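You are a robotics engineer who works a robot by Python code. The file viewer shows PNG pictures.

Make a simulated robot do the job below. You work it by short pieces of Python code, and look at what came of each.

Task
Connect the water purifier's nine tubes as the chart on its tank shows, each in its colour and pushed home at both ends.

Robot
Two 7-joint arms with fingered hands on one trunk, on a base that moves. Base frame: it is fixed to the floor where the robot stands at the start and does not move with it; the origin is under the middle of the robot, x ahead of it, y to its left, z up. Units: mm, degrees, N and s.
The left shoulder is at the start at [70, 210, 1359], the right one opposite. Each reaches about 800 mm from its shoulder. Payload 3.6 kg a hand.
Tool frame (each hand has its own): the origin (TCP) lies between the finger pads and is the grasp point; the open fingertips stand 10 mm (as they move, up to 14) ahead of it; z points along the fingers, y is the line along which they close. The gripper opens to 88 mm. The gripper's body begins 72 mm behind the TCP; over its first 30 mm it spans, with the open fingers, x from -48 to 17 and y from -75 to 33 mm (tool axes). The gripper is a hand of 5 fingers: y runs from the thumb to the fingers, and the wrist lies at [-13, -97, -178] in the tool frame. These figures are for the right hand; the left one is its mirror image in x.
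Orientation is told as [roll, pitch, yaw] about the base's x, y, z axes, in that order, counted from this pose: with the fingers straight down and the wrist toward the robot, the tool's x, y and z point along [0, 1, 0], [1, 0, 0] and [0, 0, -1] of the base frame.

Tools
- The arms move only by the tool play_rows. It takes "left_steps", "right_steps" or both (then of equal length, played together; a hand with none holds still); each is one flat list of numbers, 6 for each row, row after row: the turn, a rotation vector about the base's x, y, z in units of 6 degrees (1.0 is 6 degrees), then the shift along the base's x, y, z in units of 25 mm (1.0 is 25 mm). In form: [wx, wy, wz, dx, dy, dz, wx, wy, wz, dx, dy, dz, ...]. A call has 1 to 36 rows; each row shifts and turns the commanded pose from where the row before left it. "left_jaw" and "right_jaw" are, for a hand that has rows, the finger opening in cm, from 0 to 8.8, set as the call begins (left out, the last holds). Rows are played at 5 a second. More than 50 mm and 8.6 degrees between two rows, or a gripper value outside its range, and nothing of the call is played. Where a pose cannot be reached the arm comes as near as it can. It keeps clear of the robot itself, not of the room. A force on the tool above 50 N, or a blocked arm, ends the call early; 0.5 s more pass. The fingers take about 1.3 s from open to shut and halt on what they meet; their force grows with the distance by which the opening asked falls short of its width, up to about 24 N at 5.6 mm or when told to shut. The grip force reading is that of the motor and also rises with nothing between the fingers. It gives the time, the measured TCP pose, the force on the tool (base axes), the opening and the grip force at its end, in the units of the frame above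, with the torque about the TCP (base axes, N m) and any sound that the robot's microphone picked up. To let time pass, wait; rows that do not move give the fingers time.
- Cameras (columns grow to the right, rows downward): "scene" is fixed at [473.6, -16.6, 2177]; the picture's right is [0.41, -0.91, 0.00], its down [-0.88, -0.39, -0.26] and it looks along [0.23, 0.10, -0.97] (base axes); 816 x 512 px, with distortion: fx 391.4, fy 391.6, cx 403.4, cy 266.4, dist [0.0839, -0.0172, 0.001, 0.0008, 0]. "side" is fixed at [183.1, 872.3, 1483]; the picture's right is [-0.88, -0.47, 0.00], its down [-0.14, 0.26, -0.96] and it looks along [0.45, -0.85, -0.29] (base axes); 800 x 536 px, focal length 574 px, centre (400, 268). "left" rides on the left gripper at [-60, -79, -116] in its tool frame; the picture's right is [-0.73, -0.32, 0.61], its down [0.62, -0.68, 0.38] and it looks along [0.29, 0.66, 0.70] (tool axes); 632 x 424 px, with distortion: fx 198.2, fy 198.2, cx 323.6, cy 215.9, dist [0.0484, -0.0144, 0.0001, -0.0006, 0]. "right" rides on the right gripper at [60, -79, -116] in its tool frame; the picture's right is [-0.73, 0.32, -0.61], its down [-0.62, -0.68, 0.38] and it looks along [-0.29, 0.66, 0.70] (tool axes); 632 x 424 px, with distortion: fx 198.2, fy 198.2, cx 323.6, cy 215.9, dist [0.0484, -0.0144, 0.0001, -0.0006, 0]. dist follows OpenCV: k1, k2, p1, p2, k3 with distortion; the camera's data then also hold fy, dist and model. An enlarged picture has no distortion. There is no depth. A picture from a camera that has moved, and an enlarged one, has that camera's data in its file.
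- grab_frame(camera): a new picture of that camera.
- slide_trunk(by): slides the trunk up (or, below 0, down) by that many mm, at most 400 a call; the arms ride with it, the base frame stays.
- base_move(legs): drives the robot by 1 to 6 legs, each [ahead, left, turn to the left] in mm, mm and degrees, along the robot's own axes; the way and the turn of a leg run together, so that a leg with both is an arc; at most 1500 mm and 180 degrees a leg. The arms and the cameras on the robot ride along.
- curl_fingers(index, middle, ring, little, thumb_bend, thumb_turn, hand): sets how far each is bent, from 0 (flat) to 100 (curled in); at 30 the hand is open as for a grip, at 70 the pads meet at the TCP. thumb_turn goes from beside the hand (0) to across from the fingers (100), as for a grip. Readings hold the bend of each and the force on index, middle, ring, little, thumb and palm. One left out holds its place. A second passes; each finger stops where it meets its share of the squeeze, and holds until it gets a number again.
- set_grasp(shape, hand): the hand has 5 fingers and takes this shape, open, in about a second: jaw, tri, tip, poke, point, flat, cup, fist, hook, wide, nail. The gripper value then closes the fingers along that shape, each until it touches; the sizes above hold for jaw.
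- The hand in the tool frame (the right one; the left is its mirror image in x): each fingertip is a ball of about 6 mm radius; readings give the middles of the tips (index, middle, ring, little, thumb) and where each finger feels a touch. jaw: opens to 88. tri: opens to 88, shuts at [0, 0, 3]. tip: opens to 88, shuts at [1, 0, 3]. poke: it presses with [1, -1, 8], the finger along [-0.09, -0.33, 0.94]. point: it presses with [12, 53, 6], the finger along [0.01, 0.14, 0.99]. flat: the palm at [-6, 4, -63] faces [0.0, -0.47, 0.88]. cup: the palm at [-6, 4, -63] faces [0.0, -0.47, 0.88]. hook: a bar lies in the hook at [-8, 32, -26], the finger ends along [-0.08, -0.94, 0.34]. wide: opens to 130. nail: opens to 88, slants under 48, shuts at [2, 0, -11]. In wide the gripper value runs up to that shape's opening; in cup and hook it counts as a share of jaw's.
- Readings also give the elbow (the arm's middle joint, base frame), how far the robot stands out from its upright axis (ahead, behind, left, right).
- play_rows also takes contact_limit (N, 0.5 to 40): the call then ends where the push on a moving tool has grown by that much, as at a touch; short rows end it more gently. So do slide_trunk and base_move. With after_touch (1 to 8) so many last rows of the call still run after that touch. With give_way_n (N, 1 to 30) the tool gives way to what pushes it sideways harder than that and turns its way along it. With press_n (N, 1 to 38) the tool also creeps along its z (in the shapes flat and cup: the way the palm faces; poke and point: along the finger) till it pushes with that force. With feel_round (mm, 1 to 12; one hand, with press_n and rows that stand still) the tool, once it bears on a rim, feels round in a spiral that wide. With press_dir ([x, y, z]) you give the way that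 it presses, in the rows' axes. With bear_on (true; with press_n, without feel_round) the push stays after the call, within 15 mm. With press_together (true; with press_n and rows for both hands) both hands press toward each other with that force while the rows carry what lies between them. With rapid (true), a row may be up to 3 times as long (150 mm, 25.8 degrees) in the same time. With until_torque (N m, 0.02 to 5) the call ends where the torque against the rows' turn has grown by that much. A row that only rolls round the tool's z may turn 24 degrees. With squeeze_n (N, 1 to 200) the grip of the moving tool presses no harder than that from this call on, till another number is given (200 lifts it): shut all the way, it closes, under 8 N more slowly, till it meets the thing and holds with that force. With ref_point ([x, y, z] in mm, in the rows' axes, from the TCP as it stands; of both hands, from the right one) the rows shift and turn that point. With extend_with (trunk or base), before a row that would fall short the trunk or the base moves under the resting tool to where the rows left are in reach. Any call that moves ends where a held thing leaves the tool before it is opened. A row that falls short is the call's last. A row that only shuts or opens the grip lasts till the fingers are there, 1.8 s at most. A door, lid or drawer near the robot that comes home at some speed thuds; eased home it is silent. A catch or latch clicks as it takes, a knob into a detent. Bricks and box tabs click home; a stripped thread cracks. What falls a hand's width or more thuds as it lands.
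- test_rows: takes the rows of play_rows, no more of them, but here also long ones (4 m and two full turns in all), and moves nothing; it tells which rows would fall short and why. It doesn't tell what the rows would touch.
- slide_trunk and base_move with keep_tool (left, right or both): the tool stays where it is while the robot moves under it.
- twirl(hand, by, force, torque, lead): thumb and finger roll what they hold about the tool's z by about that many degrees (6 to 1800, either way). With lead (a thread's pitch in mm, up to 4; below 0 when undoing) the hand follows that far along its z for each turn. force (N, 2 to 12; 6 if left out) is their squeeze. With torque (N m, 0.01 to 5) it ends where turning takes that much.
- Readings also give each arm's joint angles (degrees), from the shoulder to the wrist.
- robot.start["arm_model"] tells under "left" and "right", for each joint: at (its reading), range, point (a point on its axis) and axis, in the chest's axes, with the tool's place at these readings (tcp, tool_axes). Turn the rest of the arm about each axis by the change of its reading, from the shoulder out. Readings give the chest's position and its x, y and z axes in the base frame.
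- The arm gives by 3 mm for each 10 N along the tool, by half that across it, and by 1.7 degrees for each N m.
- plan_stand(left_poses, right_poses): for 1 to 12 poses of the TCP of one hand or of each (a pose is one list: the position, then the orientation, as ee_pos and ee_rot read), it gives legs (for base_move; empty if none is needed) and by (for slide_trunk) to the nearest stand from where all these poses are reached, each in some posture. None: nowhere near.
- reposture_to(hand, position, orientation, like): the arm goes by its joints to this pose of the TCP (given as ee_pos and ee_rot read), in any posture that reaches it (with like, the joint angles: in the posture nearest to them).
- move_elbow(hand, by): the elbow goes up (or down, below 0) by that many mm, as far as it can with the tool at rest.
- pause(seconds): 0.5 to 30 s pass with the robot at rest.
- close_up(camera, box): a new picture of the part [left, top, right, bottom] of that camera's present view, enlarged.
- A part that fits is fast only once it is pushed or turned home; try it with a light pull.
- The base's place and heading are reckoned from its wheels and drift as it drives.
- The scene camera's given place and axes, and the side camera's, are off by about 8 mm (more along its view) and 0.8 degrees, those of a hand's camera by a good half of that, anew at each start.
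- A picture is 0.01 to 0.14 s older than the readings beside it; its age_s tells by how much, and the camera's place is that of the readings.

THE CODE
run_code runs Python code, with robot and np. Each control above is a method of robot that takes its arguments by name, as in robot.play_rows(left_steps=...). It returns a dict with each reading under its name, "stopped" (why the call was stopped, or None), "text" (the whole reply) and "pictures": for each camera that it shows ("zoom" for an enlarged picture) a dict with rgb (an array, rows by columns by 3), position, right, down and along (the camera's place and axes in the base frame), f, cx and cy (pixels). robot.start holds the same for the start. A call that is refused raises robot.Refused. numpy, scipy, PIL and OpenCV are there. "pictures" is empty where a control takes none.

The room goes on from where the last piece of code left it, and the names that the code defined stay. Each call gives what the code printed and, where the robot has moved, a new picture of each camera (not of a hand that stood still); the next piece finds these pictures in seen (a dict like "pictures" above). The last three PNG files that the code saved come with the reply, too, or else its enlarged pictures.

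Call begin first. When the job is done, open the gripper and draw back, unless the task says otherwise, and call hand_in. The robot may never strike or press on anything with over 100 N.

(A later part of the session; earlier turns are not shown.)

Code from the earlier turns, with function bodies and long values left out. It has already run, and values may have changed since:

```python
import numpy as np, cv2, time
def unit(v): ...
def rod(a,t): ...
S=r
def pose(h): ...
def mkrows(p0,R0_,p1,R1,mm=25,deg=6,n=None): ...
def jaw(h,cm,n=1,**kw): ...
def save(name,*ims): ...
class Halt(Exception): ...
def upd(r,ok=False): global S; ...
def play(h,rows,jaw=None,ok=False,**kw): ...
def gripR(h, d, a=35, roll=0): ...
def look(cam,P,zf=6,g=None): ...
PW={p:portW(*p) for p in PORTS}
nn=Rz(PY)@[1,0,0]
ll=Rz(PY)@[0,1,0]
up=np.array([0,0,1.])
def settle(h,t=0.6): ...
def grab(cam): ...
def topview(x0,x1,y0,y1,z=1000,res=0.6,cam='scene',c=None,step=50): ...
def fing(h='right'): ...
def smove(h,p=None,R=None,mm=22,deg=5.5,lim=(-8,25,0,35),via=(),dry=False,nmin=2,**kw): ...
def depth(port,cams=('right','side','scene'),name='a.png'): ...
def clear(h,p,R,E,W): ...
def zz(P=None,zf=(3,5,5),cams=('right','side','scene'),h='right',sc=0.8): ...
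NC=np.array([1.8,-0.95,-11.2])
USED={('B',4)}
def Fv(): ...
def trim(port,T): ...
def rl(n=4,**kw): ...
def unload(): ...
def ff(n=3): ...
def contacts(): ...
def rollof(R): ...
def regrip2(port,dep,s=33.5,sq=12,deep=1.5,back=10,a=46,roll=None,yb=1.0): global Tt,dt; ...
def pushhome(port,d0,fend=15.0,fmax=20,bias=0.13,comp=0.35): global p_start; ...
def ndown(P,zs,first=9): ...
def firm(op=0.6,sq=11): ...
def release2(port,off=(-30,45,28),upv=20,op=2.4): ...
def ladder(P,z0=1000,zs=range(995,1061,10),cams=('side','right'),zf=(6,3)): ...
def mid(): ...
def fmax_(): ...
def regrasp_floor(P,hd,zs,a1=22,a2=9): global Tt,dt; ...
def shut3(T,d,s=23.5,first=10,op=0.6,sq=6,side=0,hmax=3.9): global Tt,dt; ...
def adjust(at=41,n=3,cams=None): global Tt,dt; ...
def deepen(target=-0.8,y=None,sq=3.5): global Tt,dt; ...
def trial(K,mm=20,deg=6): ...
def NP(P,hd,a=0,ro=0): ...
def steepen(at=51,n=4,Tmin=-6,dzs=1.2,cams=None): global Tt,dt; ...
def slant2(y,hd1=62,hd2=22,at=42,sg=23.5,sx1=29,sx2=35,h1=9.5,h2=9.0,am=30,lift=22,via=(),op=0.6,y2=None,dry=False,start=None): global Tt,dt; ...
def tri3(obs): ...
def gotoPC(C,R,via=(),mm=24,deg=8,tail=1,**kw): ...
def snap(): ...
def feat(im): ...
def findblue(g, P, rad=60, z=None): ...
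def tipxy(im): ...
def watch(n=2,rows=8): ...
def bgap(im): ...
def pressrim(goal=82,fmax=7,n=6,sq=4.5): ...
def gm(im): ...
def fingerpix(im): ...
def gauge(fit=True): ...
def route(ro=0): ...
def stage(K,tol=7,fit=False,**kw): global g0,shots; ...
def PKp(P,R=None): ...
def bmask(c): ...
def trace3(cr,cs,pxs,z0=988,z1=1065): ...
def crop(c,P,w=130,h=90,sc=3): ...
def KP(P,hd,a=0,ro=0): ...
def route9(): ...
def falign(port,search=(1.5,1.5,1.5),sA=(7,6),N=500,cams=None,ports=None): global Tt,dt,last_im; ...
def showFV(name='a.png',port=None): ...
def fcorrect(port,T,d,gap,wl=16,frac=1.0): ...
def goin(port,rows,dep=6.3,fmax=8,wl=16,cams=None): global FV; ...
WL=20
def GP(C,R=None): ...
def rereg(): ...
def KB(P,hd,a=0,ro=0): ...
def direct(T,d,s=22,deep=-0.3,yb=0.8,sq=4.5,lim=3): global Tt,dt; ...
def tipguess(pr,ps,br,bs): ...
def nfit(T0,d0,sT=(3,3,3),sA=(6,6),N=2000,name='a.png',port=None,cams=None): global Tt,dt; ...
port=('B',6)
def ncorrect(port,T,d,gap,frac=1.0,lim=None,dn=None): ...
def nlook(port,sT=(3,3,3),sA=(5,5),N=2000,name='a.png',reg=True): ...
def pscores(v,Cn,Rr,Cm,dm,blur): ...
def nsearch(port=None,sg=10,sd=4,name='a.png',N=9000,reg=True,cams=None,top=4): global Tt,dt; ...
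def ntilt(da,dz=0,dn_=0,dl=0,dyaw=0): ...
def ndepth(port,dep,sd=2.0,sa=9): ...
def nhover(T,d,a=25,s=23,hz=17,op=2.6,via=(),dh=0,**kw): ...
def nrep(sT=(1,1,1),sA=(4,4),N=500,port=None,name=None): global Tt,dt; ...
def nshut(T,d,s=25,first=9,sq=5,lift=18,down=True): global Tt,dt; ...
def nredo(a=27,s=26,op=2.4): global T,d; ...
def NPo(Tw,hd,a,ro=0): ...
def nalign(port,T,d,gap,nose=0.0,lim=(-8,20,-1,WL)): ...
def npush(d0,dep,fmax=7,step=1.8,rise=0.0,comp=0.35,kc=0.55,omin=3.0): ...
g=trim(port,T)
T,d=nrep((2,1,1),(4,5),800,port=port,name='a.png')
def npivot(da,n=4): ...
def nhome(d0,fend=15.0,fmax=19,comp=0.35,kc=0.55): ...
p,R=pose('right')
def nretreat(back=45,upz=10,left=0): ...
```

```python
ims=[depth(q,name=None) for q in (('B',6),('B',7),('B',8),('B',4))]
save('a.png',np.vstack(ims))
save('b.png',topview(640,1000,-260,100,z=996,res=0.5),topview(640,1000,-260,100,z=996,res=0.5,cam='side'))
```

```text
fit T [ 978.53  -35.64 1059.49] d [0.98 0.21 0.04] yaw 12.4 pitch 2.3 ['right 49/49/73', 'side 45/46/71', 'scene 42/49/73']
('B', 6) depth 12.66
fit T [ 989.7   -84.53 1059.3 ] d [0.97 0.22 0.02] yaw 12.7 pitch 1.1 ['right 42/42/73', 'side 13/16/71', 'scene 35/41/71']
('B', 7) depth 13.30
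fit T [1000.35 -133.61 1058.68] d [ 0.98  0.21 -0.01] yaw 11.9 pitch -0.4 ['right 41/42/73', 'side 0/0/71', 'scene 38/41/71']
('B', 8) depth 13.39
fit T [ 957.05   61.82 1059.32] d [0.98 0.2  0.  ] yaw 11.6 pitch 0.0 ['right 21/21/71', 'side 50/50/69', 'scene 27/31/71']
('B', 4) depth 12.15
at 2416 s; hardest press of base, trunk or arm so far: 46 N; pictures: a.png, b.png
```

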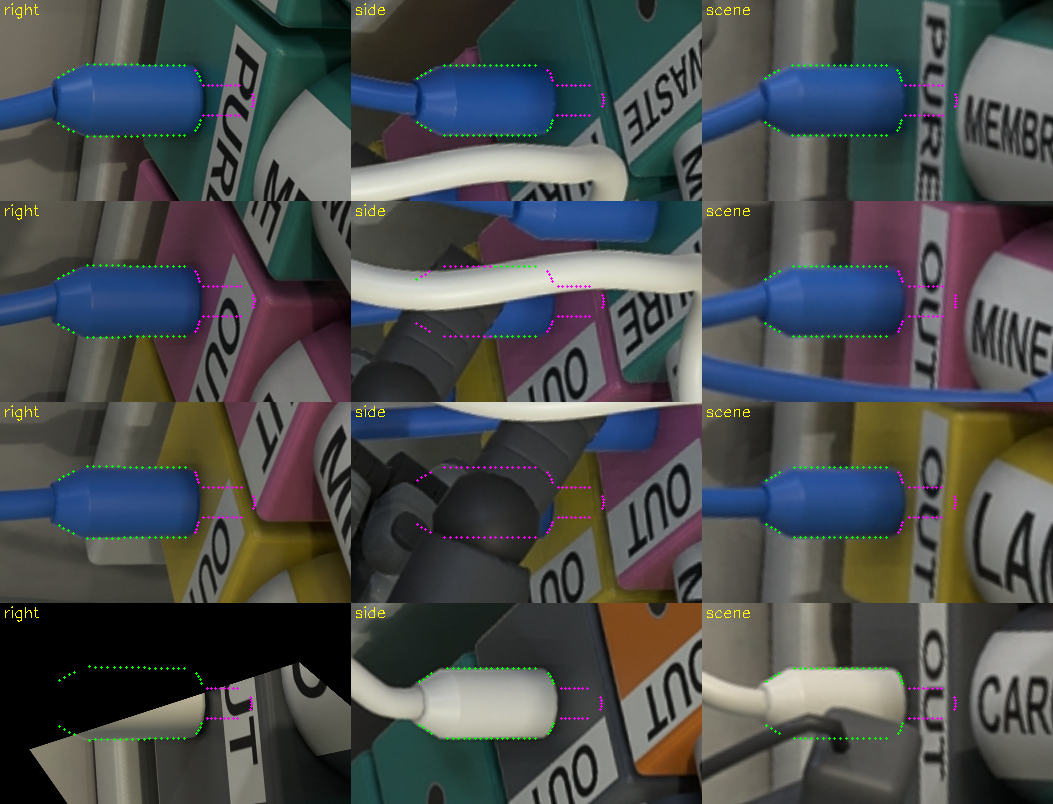

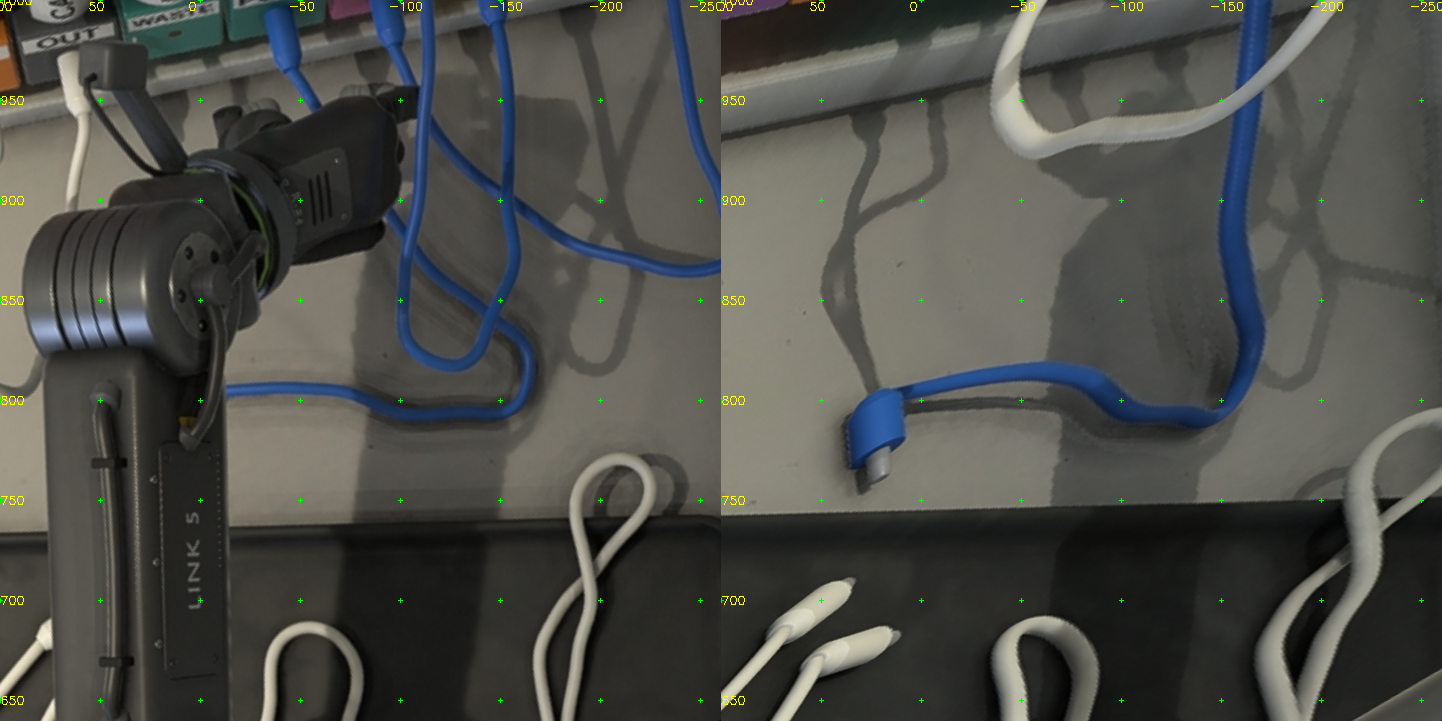

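```python
def nregrip(port,dep,s=29,a=31,ro=0,sq=16,op=2.4):
    R=gripR('right',nn,a,ro); C=PW[port]+nn*(dep-s); p=C-R@(NC+[0,0,0.3]); p0,R0=pose('right')
    smove('right',p+up*14-nn*4,R,mm=10,jaw=op,lim=(-8,20,-3,WL),contact_limit=3,ok=True)
    for k in range(3):
        e=p-pose('right')[0]
        if np.linalg.norm(e)<0.7: break
        n=int(np.ceil(np.linalg.norm(e)/4)); r=play('right',[[0,0,0,*(e/n/25)]]*n+[[0]*6]*3,contact_limit=3,ok=True)
        if r.get('stopped'): break
    print('  rest',p-pose('right')[0],S['right_finger forces'])
    if np.linalg.norm(p-pose('right')[0])>2.5: raise Halt('not there')
    play('right',[[0]*6]*5,0,squeeze_n=sq); fing(); print(Fv())
nregrip(port,12.7); res=nhome(12.0,fmax=19.5); save('a.png',*zz(PW[port]-nn*15,zf=(5,6,6)))
```

```text
rest [-0.09  0.05  0.22] [0.1, 0.0, 0.1, 0.1, 0.0, 0.0]
  tips [[4.0, 9.5, -10.9], [-6.9, -3.4, -48.0], [2.3, -12.0, -12.1]] touch [[4.9, 6.5, -9.5], [2.1, -8.4, -11.0]] f [13.7, 0.0, 0.0, 0.1, 13.3, 0.0] open 8.7 grip 15.4 t 2424.2
[-0.38 -0.51  0.03]
c14.5 e12.2 Fn -4.6 Fl -1.1 Fu 0.2 I 14.1 M 0.0 T 13.3 o 8.8
c17.0 e12.9 Fn -7.9 Fl -2.1 Fu 0.1 I 14.6 M 0.0 T 13.4 o 9.1
c19.5 e13.1 Fn -12.1 Fl 0.4 Fu 0.3 I 13.5 M 0.1 T 14.5 o 9.2
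c21.5 e13.3 Fn -15.2 Fl 1.2 Fu 0.1 I 13.0 M 0.0 T 15.0 o 9.7
c23.5 e15.0 Fn -15.8 Fl 2.0 Fu 0.2 I 12.2 M 0.0 T 14.9 o 9.6
c25.5 e17.1 Fn -15.8 Fl 1.2 Fu 0.3 I 12.8 M 0.1 T 14.2 o 9.7
slipped [12.8, 0.1, 0.0, 0.0, 14.2, 0.0]
at 2429 s; hardest press of base, trunk or arm so far: 46 N; pictures: scene, right, side, a.png
```

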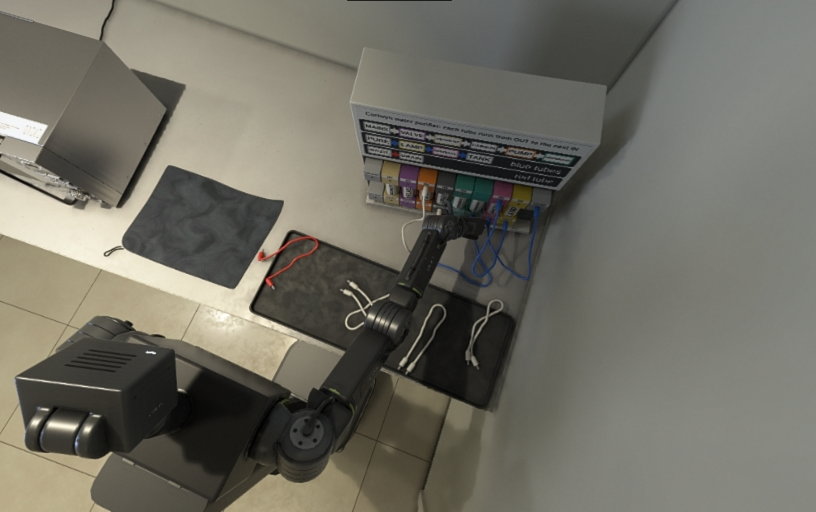

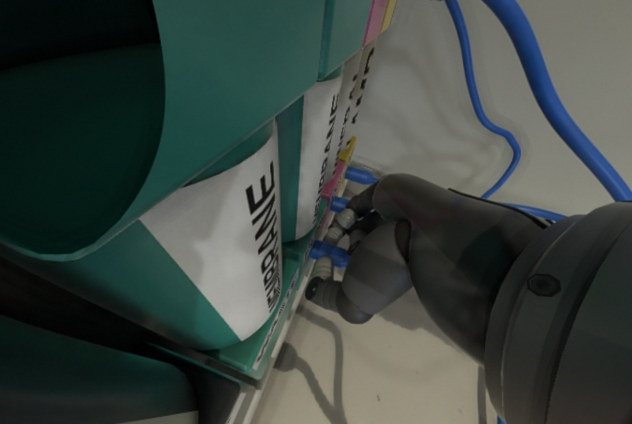

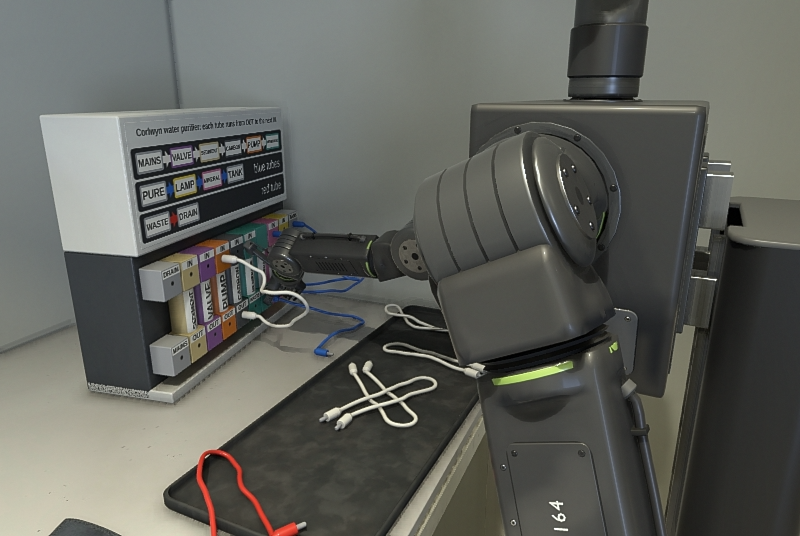

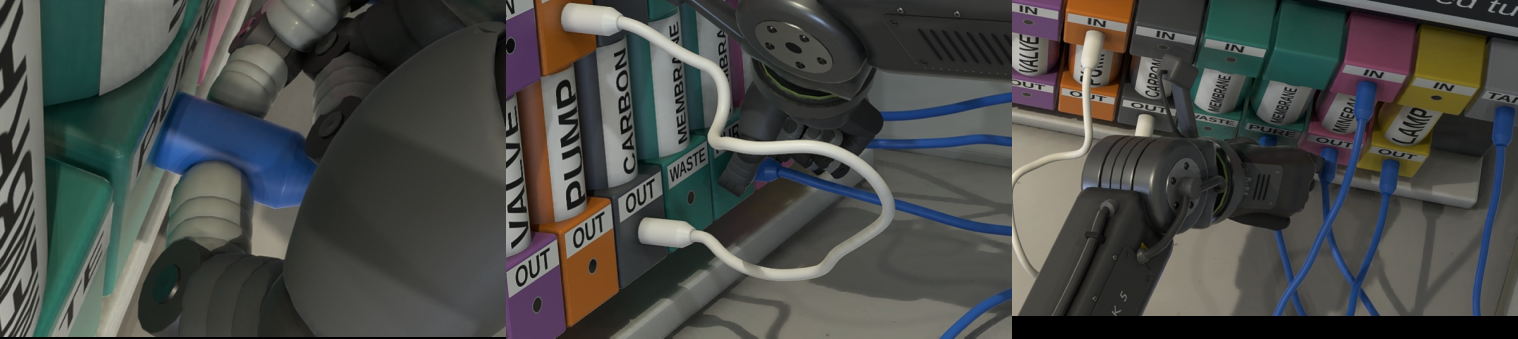

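```python
unload(); jaw('right',2.3,4); fing(); p,R=pose('right')
R1=gripR('right',nn,22,0); cam=lambda p,R: p+R@[60,-79,-116.]
c0=cam(p,R); print((c0-PW[port])@nn)
c1=c0+up*2-nn*((c0-PW[port])@nn+30)-ll*0; p1=c1-R1@[60,-79,-116.]+up*14; print(p1-p, clear('right',p1,R1,np.array(S['right_elbow']),p1+R1@[-13,-97,-178.]))
smove('right',p1,R1,via=[(p+up*12-nn*4,R),(p+up*16-nn*18,R)],mm=6,deg=2.5,lim=(-8,20,-8,WL),contact_limit=3,ok=True); settle('right',0.5)
g=grab('right'); ims=[look('right',PW[q]-nn*6,zf,g)['rgb'] for q,zf in ((('B',6),9),(('B',7),11),(('B',8),13))]
save('a.png',*[i[:,120:512] for i in ims])
```

```text
tips [[2.4, 17.6, -11.1], [-7.2, -1.5, -40.2], [1.7, -19.3, -11.4]] touch [[-7.7, -0.3, -20.0]] f [0.0, 1.3, 0.0, 0.0, 0.0, 0.1] open 23.3 grip 0.0 t 2432.2
-18.59533163099578
[-31.22  -7.14  16.55] [ 79.65 137.85  13.22 176.88]
at 2435 s; hardest press of base, trunk or arm so far: 46 N; pictures: scene, right, side, a.png
```

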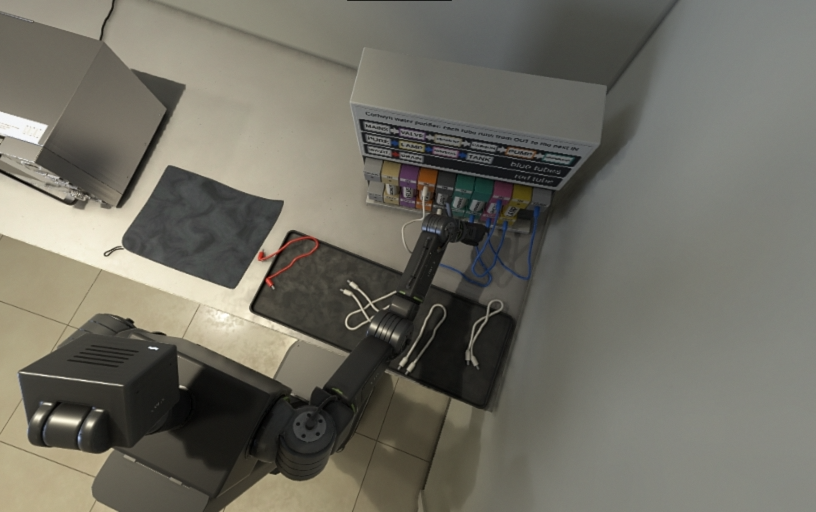

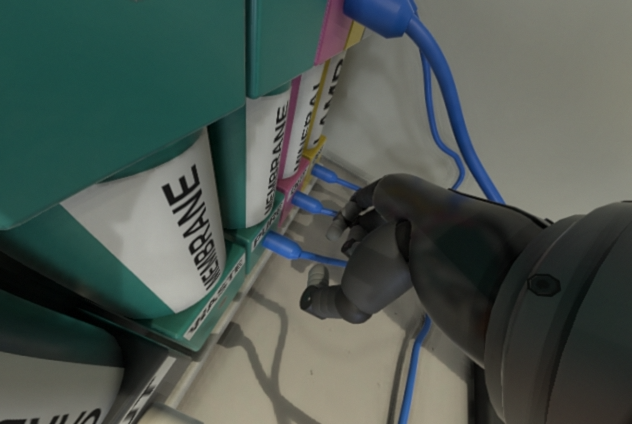

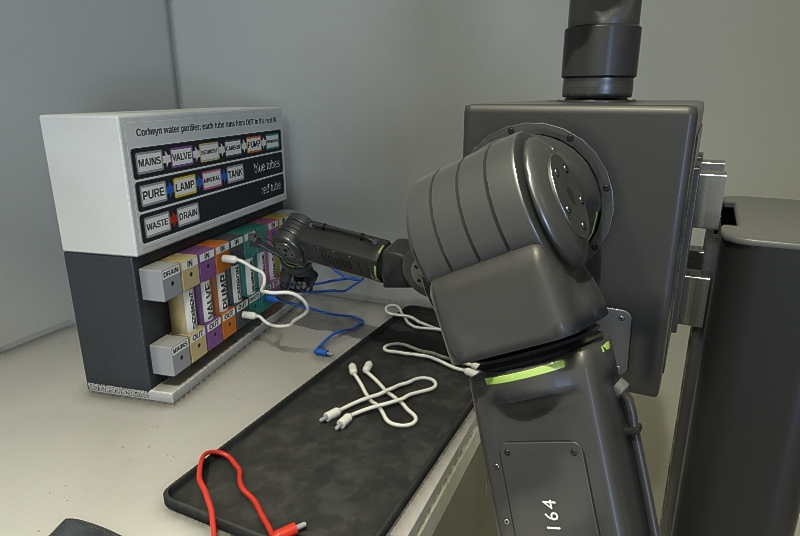

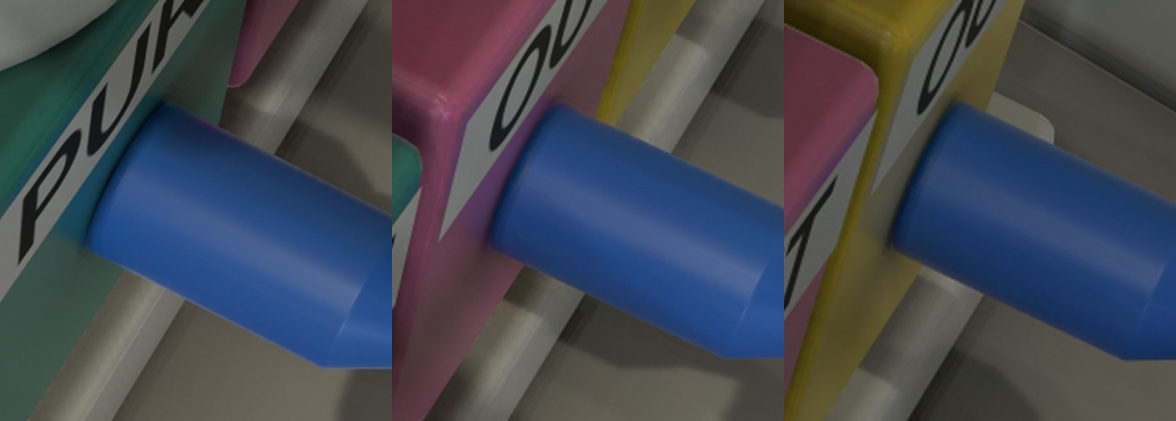

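```python
rl(); depth(port,name='b.png')
nregrip(port,12.6,s=30,a=32,sq=26)
def nhome2(fmax=24,fend=15,comp=0.35,n0=3.0,nmax=14):
    p0=pose('right')[0]; cmd=0; lu=np.zeros(3); log=[]; snap=False; res='far'; Fp=0; flat_=0
    for k in range(nmax):
        f=-Fv()[0]; n=n0 if f<9 else 2.0
        r=play('right',[[0,0,0,*((nn*n+lu)/25)]]+[[0]*6]*2,ok=True); cmd+=n; F=Fv(); e=pose('right')[0]-p0
        sn='snap' in r['text'] or 'click' in r['text']; snap|=sn
        log.append('c%.1f m%.1f (l%.1f u%.1f) Fn %.1f Fl %.1f Fu %.1f %s%s'%(cmd,e@nn,e@ll,e[2],*F,ff(),' SNAP' if sn else ''))
        lu=ll*float(np.clip(comp*F[1],-0.8,0.8))*(abs(F[1])>1.2)+up*float(np.clip(comp*(F[2]+0.5),-0.8,0.8))*(abs(F[2]+0.5)>1.3)
        flat_=flat_+1 if (f>9 and -F[0]-f<0.9 and not sn) else 0
        if r.get('stopped'): res='stopped'; break
        if snap and -F[0]>fend: res='home'; break
        if -F[0]>fmax: res='force'; break
        if flat_>=2: res='slipped'; break
        if S['right_opening']<2.5: res='grip'; break
    print('\n'.join(log)); print(res,S['right_finger forces']); return res
res=nhome2(23.5); save('a.png',look('right',PW[port]-nn*8,9)['rgb'])
```

```text
reloc [('B5', 0.81)] change [-0.08 -0.19  0.01 -0.  ] rms 0.00
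fit T [ 978.69  -35.87 1059.69] d [0.98 0.21 0.04] yaw 11.9 pitch 2.5 ['right 45/45/75', 'side 40/40/71', 'scene 30/32/73']
('B', 6) depth 12.89
  rest [-0.47  0.97 -1.3 ] [0.0, 0.0, 0.0, 0.1, 0.0, 0.0]
  tips [[3.3, 7.9, -10.0], [-7.6, -2.7, -48.1], [2.5, -12.0, -11.8]] touch [[3.8, 4.6, -9.2], [2.3, -7.7, -10.4]] f [20.7, 0.1, 0.0, 0.0, 20.9, 0.0] open 7.0 grip 24.4 t 2442.7
[-0.1  -0.22  0.04]
c3.0 m0.3 (l-0.3 u-0.3) Fn -4.1 Fl 0.5 Fu 0.0 I 21.3 M 0.1 T 21.7 o 6.9
c6.0 m0.3 (l0.9 u-0.2) Fn -7.3 Fl 0.6 Fu 0.1 I 21.6 M 0.0 T 22.2 o 7.0
c9.0 m2.4 (l0.1 u-0.7) Fn -12.0 Fl 1.5 Fu 0.1 I 20.8 M 0.0 T 22.7 o 7.1
c11.0 m1.6 (l1.5 u0.1) Fn -15.8 Fl 0.7 Fu 0.2 I 21.7 M 0.0 T 22.9 o 7.4
c13.0 m3.3 (l1.0 u-1.0) Fn -19.6 Fl 1.8 Fu -0.2 I 21.0 M 0.1 T 23.3 o 7.6
c15.0 m4.4 (l0.7 u-0.2) Fn -20.7 Fl 1.2 Fu -0.1 I 21.8 M 0.0 T 23.5 o 7.8
c17.0 m6.1 (l0.8 u-0.7) Fn -23.4 Fl 2.5 Fu 0.3 I 22.4 M 0.0 T 25.6 o 7.9
c19.0 m6.9 (l1.0 u-1.2) Fn -26.6 Fl 1.4 Fu 0.0 I 23.5 M 0.1 T 25.8 o 8.1
force [23.5, 0.1, 0.0, 0.0, 25.8, 0.1]
at 2449 s; hardest press of base, trunk or arm so far: 46 N; pictures: scene, right, side, b.png, a.png
```

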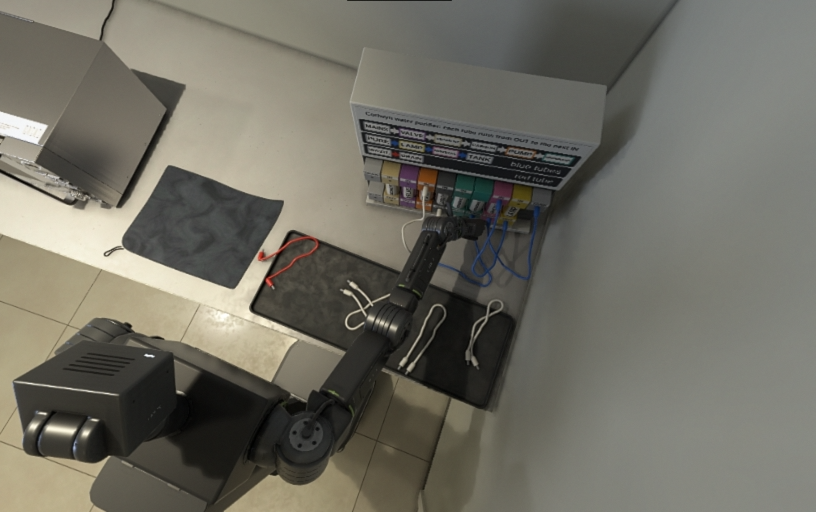

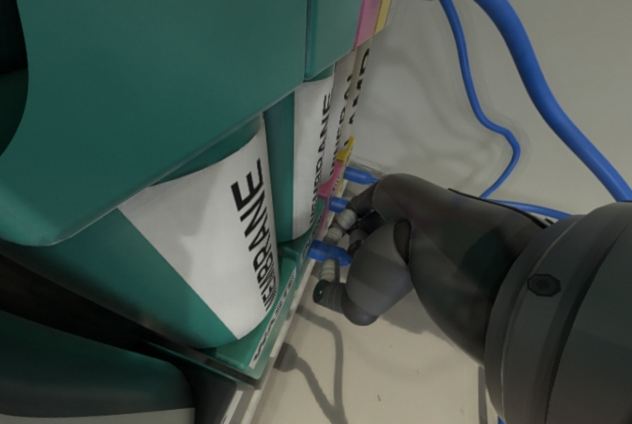

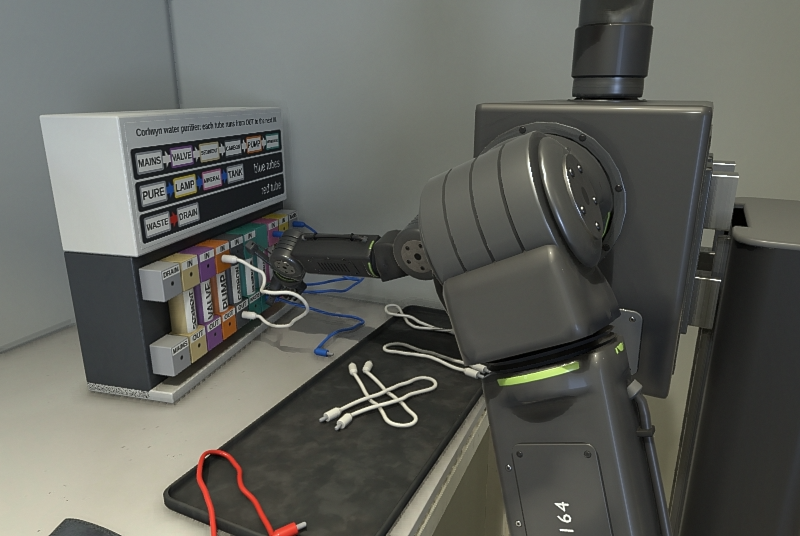

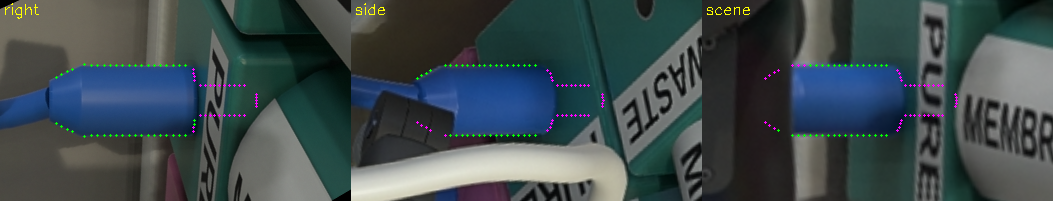

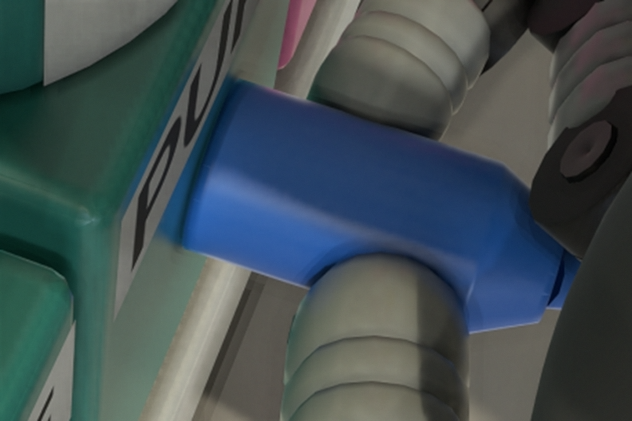

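```python
unload(); print(Fv()); i0=look('right',PW[port]-nn*8,9)['rgb']
p0=pose('right')[0]
for k in range(7):
    play('right',[[0,0,0,*(-nn*1.5/25)]]+[[0]*6]*2,ok=True); print('%.1f'%((pose('right')[0]-p0)@nn),Fv(),ff())
    if Fv()[0]>8.5: break
i1=look('right',PW[port]-nn*8,9)['rgb']
f=Fv()[0]; play('right',[[0,0,0,*(nn*(f*0.6)/25)]]+[[0]*6]*2,ok=True); print(Fv())
save('a.png',i0,i1)
```

```text
[ 0.13 -3.27  0.28]
-0.4 [ 5.63 -3.92  0.83] I 22.7 M 0.0 T 19.0 o 6.6
-1.4 [ 7.02 -2.79  0.73] I 23.1 M 0.0 T 19.9 o 6.5
-2.3 [ 9.69 -3.5   0.7 ] I 23.1 M 0.0 T 19.6 o 5.2
[ 2.95 -2.39  0.59]
at 2453 s; hardest press of base, trunk or arm so far: 46 N; pictures: scene, right, side, a.png
```

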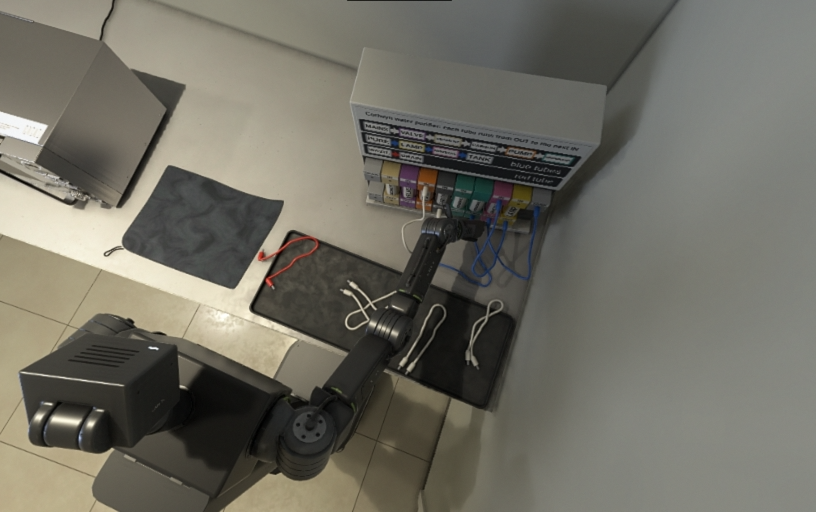

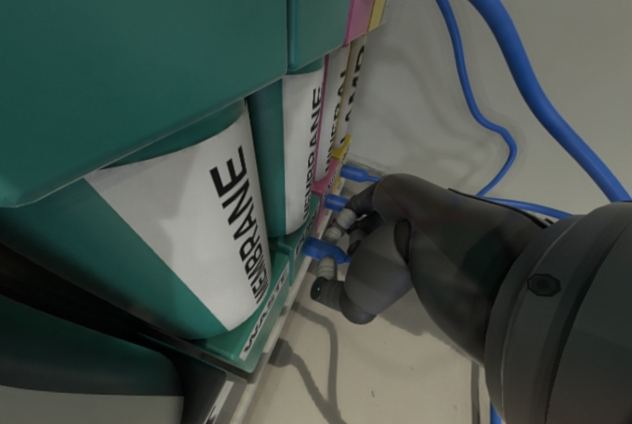

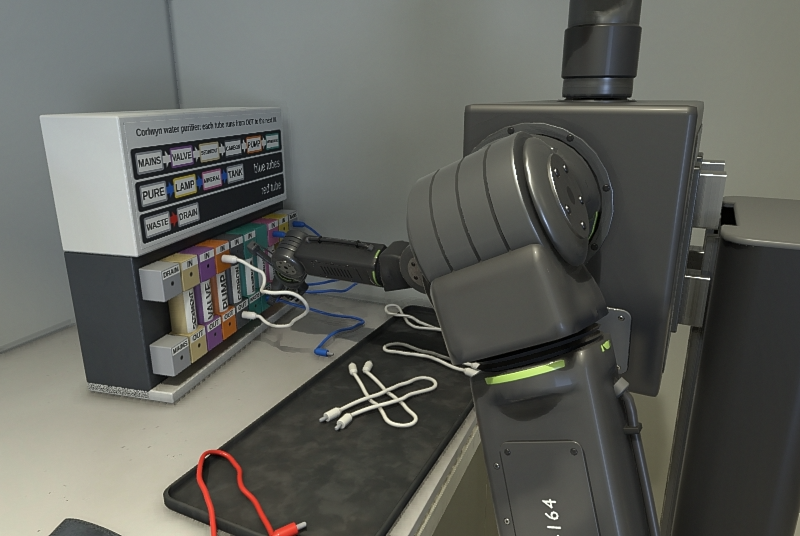

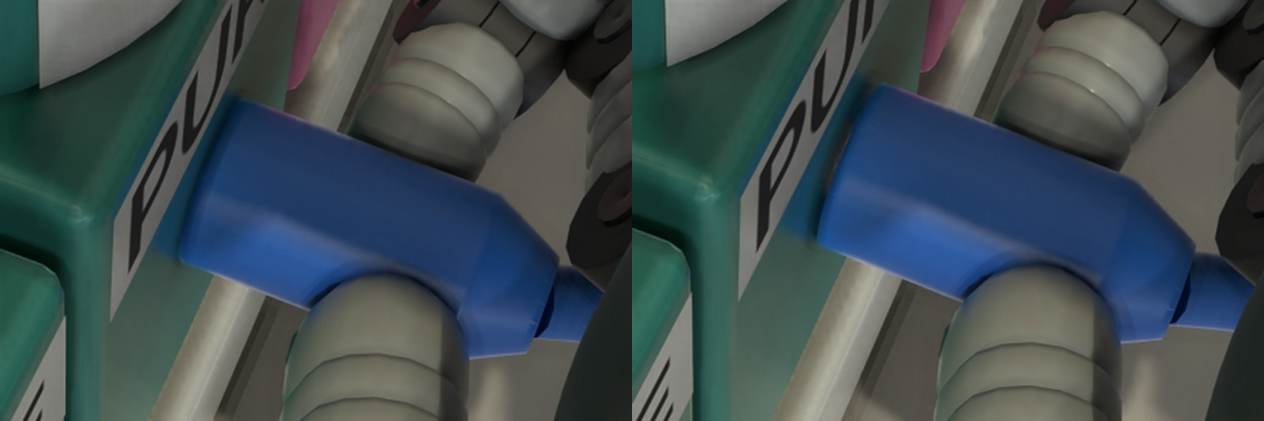

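```python
p0=pose('right')[0]; ims=[look('right',PW[port]-nn*8,9)['rgb'][:,80:400]]
for k in range(8):
    play('right',[[0,0,0,*(-nn*(3.0 if k==0 else 1.5)/25)]]+[[0]*6]*2,ok=True); print('%.1f'%((pose('right')[0]-p0)@nn),Fv(),ff())
    if k in (1,3): ims.append(look('right',PW[port]-nn*8,9)['rgb'][:,80:400])
    if Fv()[0]>12.5 or (pose('right')[0]-p0)@nn<-6.0 or S['right_opening']<4: break
ims.append(look('right',PW[port]-nn*8,9)['rgb'][:,80:400])
f=Fv()[0]; play('right',[[0,0,0,*(nn*(f*0.6)/25)]]+[[0]*6]*2,ok=True); print(Fv())
save('a.png',*ims)
```

```text
0.1 [ 4.01 -3.73  1.24] I 24.2 M 0.0 T 20.2 o 6.0
-0.4 [ 7.16 -4.52  0.83] I 24.7 M 0.1 T 19.9 o 5.9
-0.5 [10.02 -5.23  1.31] I 24.6 M 0.0 T 19.6 o 5.5
-7.2 [ 7.85 -5.2   0.82] I 25.1 M 0.0 T 19.8 o 5.7
[-4.3  -6.32 -0.18]
at 2457 s; hardest press of base, trunk or arm so far: 46 N; pictures: scene, right, side, a.png
```

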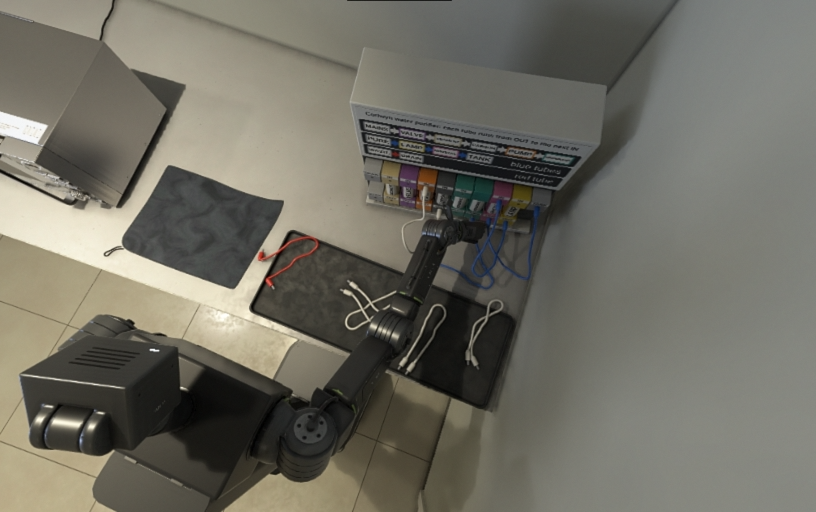

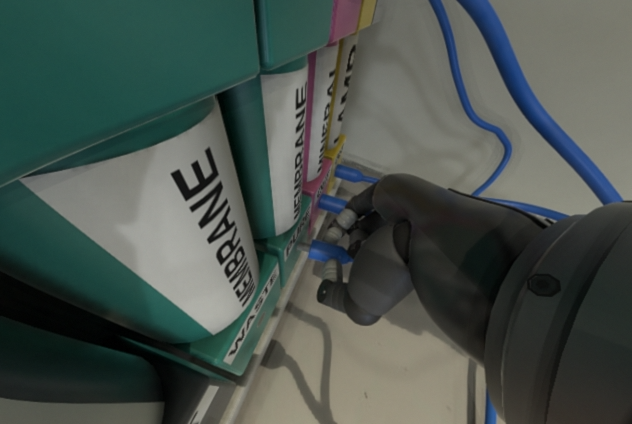

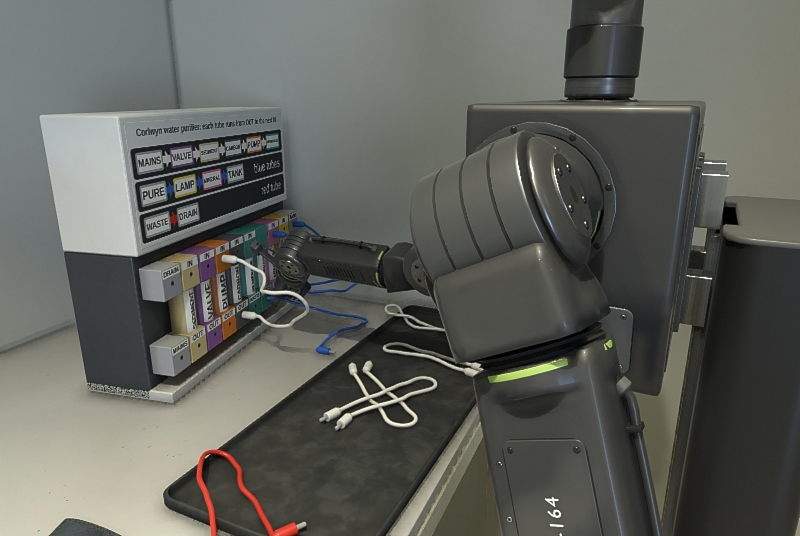

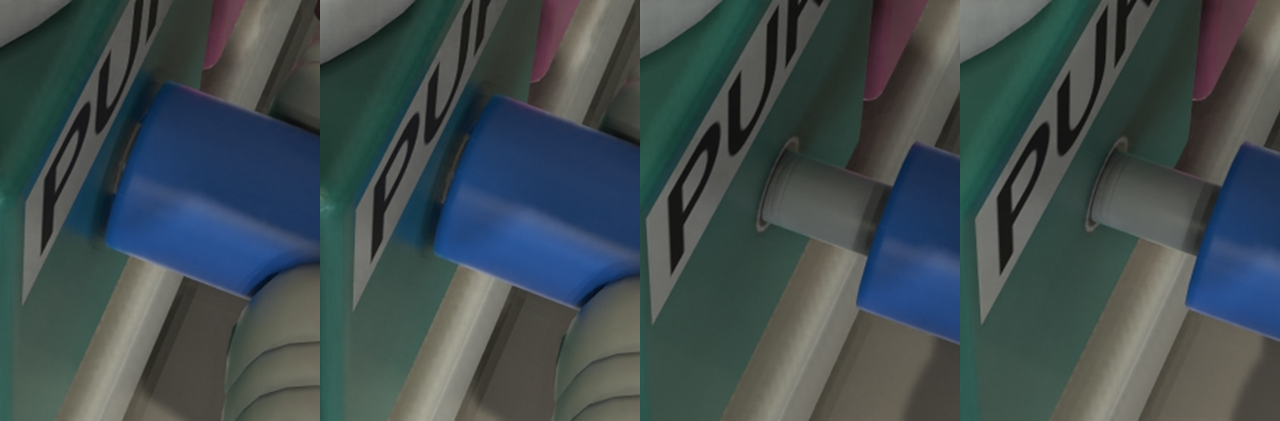

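```python
def relieve(n=4,axial=False):
    for k in range(n):
        F=Fv(); e=ll*np.clip(F[1]*0.4,-2,2)*(abs(F[1])>0.9)+up*np.clip((F[2]+0.3)*0.4,-2,2)*(abs(F[2]+0.3)>0.9)+nn*np.clip(F[0]*0.55,-6,6)*(axial and abs(F[0])>1.2)
        if np.linalg.norm(e)<0.1: break
        play('right',[[0,0,0,*(e/25)]]+[[0]*6]*2,ok=True)
    print('  relieved',Fv(),ff())
relieve(); ims=[look('right',PW[port]-nn*8,9)['rgb'][:,80:400]]
res=nhome2(19,fend=14,n0=2.5,comp=0.25); ims.append(look('right',PW[port]-nn*8,9)['rgb'][:,80:400]); save('a.png',*ims)
r=robot.pause(seconds=0.5); upd(r)
```

```text
relieved [-5.52 -0.65  0.08] I 21.8 M 0.0 T 22.2 o 6.5
c2.5 m2.2 (l-0.9 u0.3) Fn -9.5 Fl -0.7 Fu 0.3 I 21.3 M 0.0 T 22.3 o 6.5
c4.5 m2.5 (l-2.1 u0.2) Fn -12.5 Fl -0.3 Fu 0.1 I 20.9 M 0.0 T 23.8 o 6.8
c6.5 m3.3 (l-2.6 u0.9) Fn -13.8 Fl -0.3 Fu -0.2 I 21.0 M 0.1 T 24.6 o 6.7
c8.5 m3.9 (l-1.7 u0.2) Fn -18.0 Fl 0.6 Fu -0.1 I 20.9 M 0.0 T 26.6 o 6.1
c10.5 m4.4 (l-1.9 u0.4) Fn -20.4 Fl -1.2 Fu 0.2 I 21.1 M 0.1 T 26.7 o 5.9
force [21.1, 0.1, 0.0, 0.1, 26.7, 0.1]
at 2464 s; hardest press of base, trunk or arm so far: 46 N; pictures: scene, right, side, a.png
```

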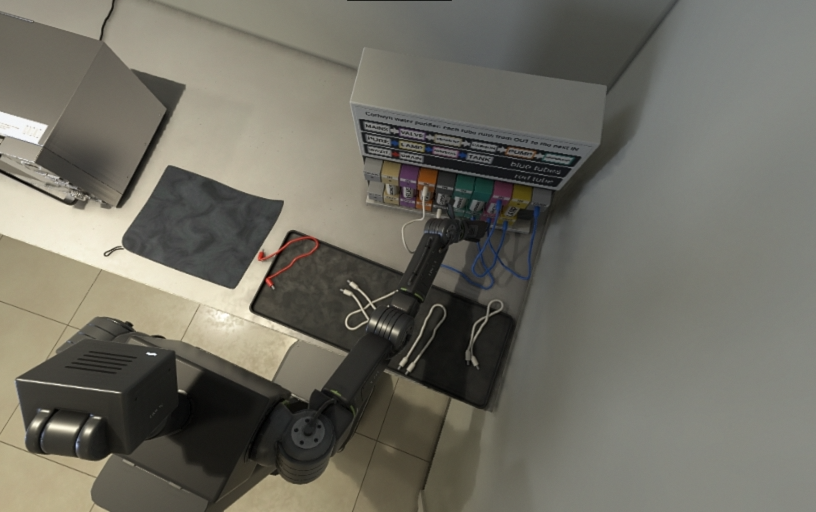

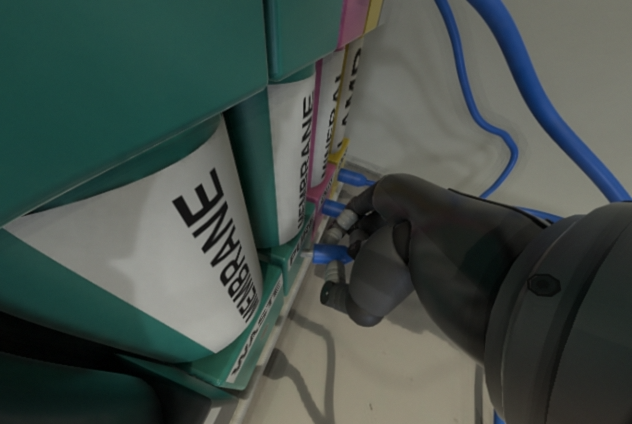

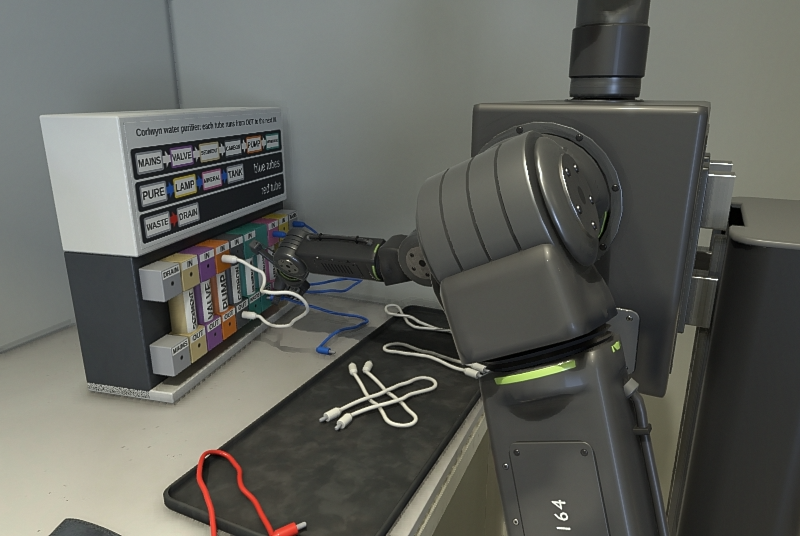

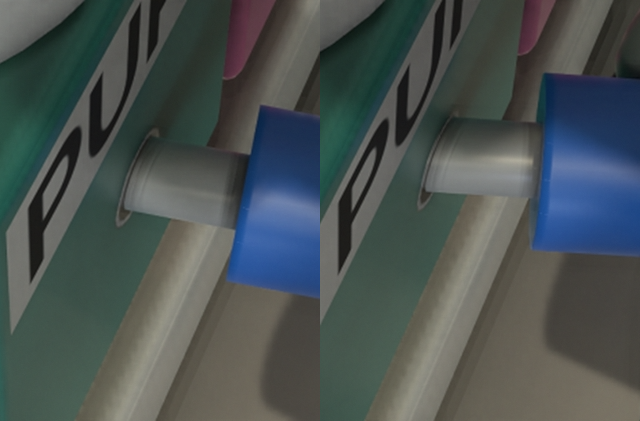

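```python
for k in range(6):
    f=-Fv()[0]
    if f<3: break
    play('right',[[0,0,0,*(-nn*min(7,(f-1.5)*0.5)/25)]]+[[0]*6]*2,ok=True)
print(Fv(),ff()); FV=[]; T,d=ndepth(port,3.5,sd=1.5,sa=12); showFV('a.png',port); p,R=pose('right'); ft=np.array(S['right_fingertips']); O=p+R@((ft[0]+ft[4])/2); e=O-PW[port]; print('pinch rel',e@nn,e@ll,e[2])
save('b.png',*zz(PW[port]-nn*15,zf=(5,6,6)))
```

```text
[-1.63 -1.57  0.12] I 22.9 M 0.0 T 21.8 o 5.7
  depth 5.8 left 0.8 up 0.5 nose left 11.4 up 3.1 F [-1.63 -1.57  0.12]
pinch rel -21.962257550333668 -3.909877241268808 0.8253192026950273
at 2467 s; hardest press of base, trunk or arm so far: 46 N; pictures: scene, right, side, a.png, b.png
```

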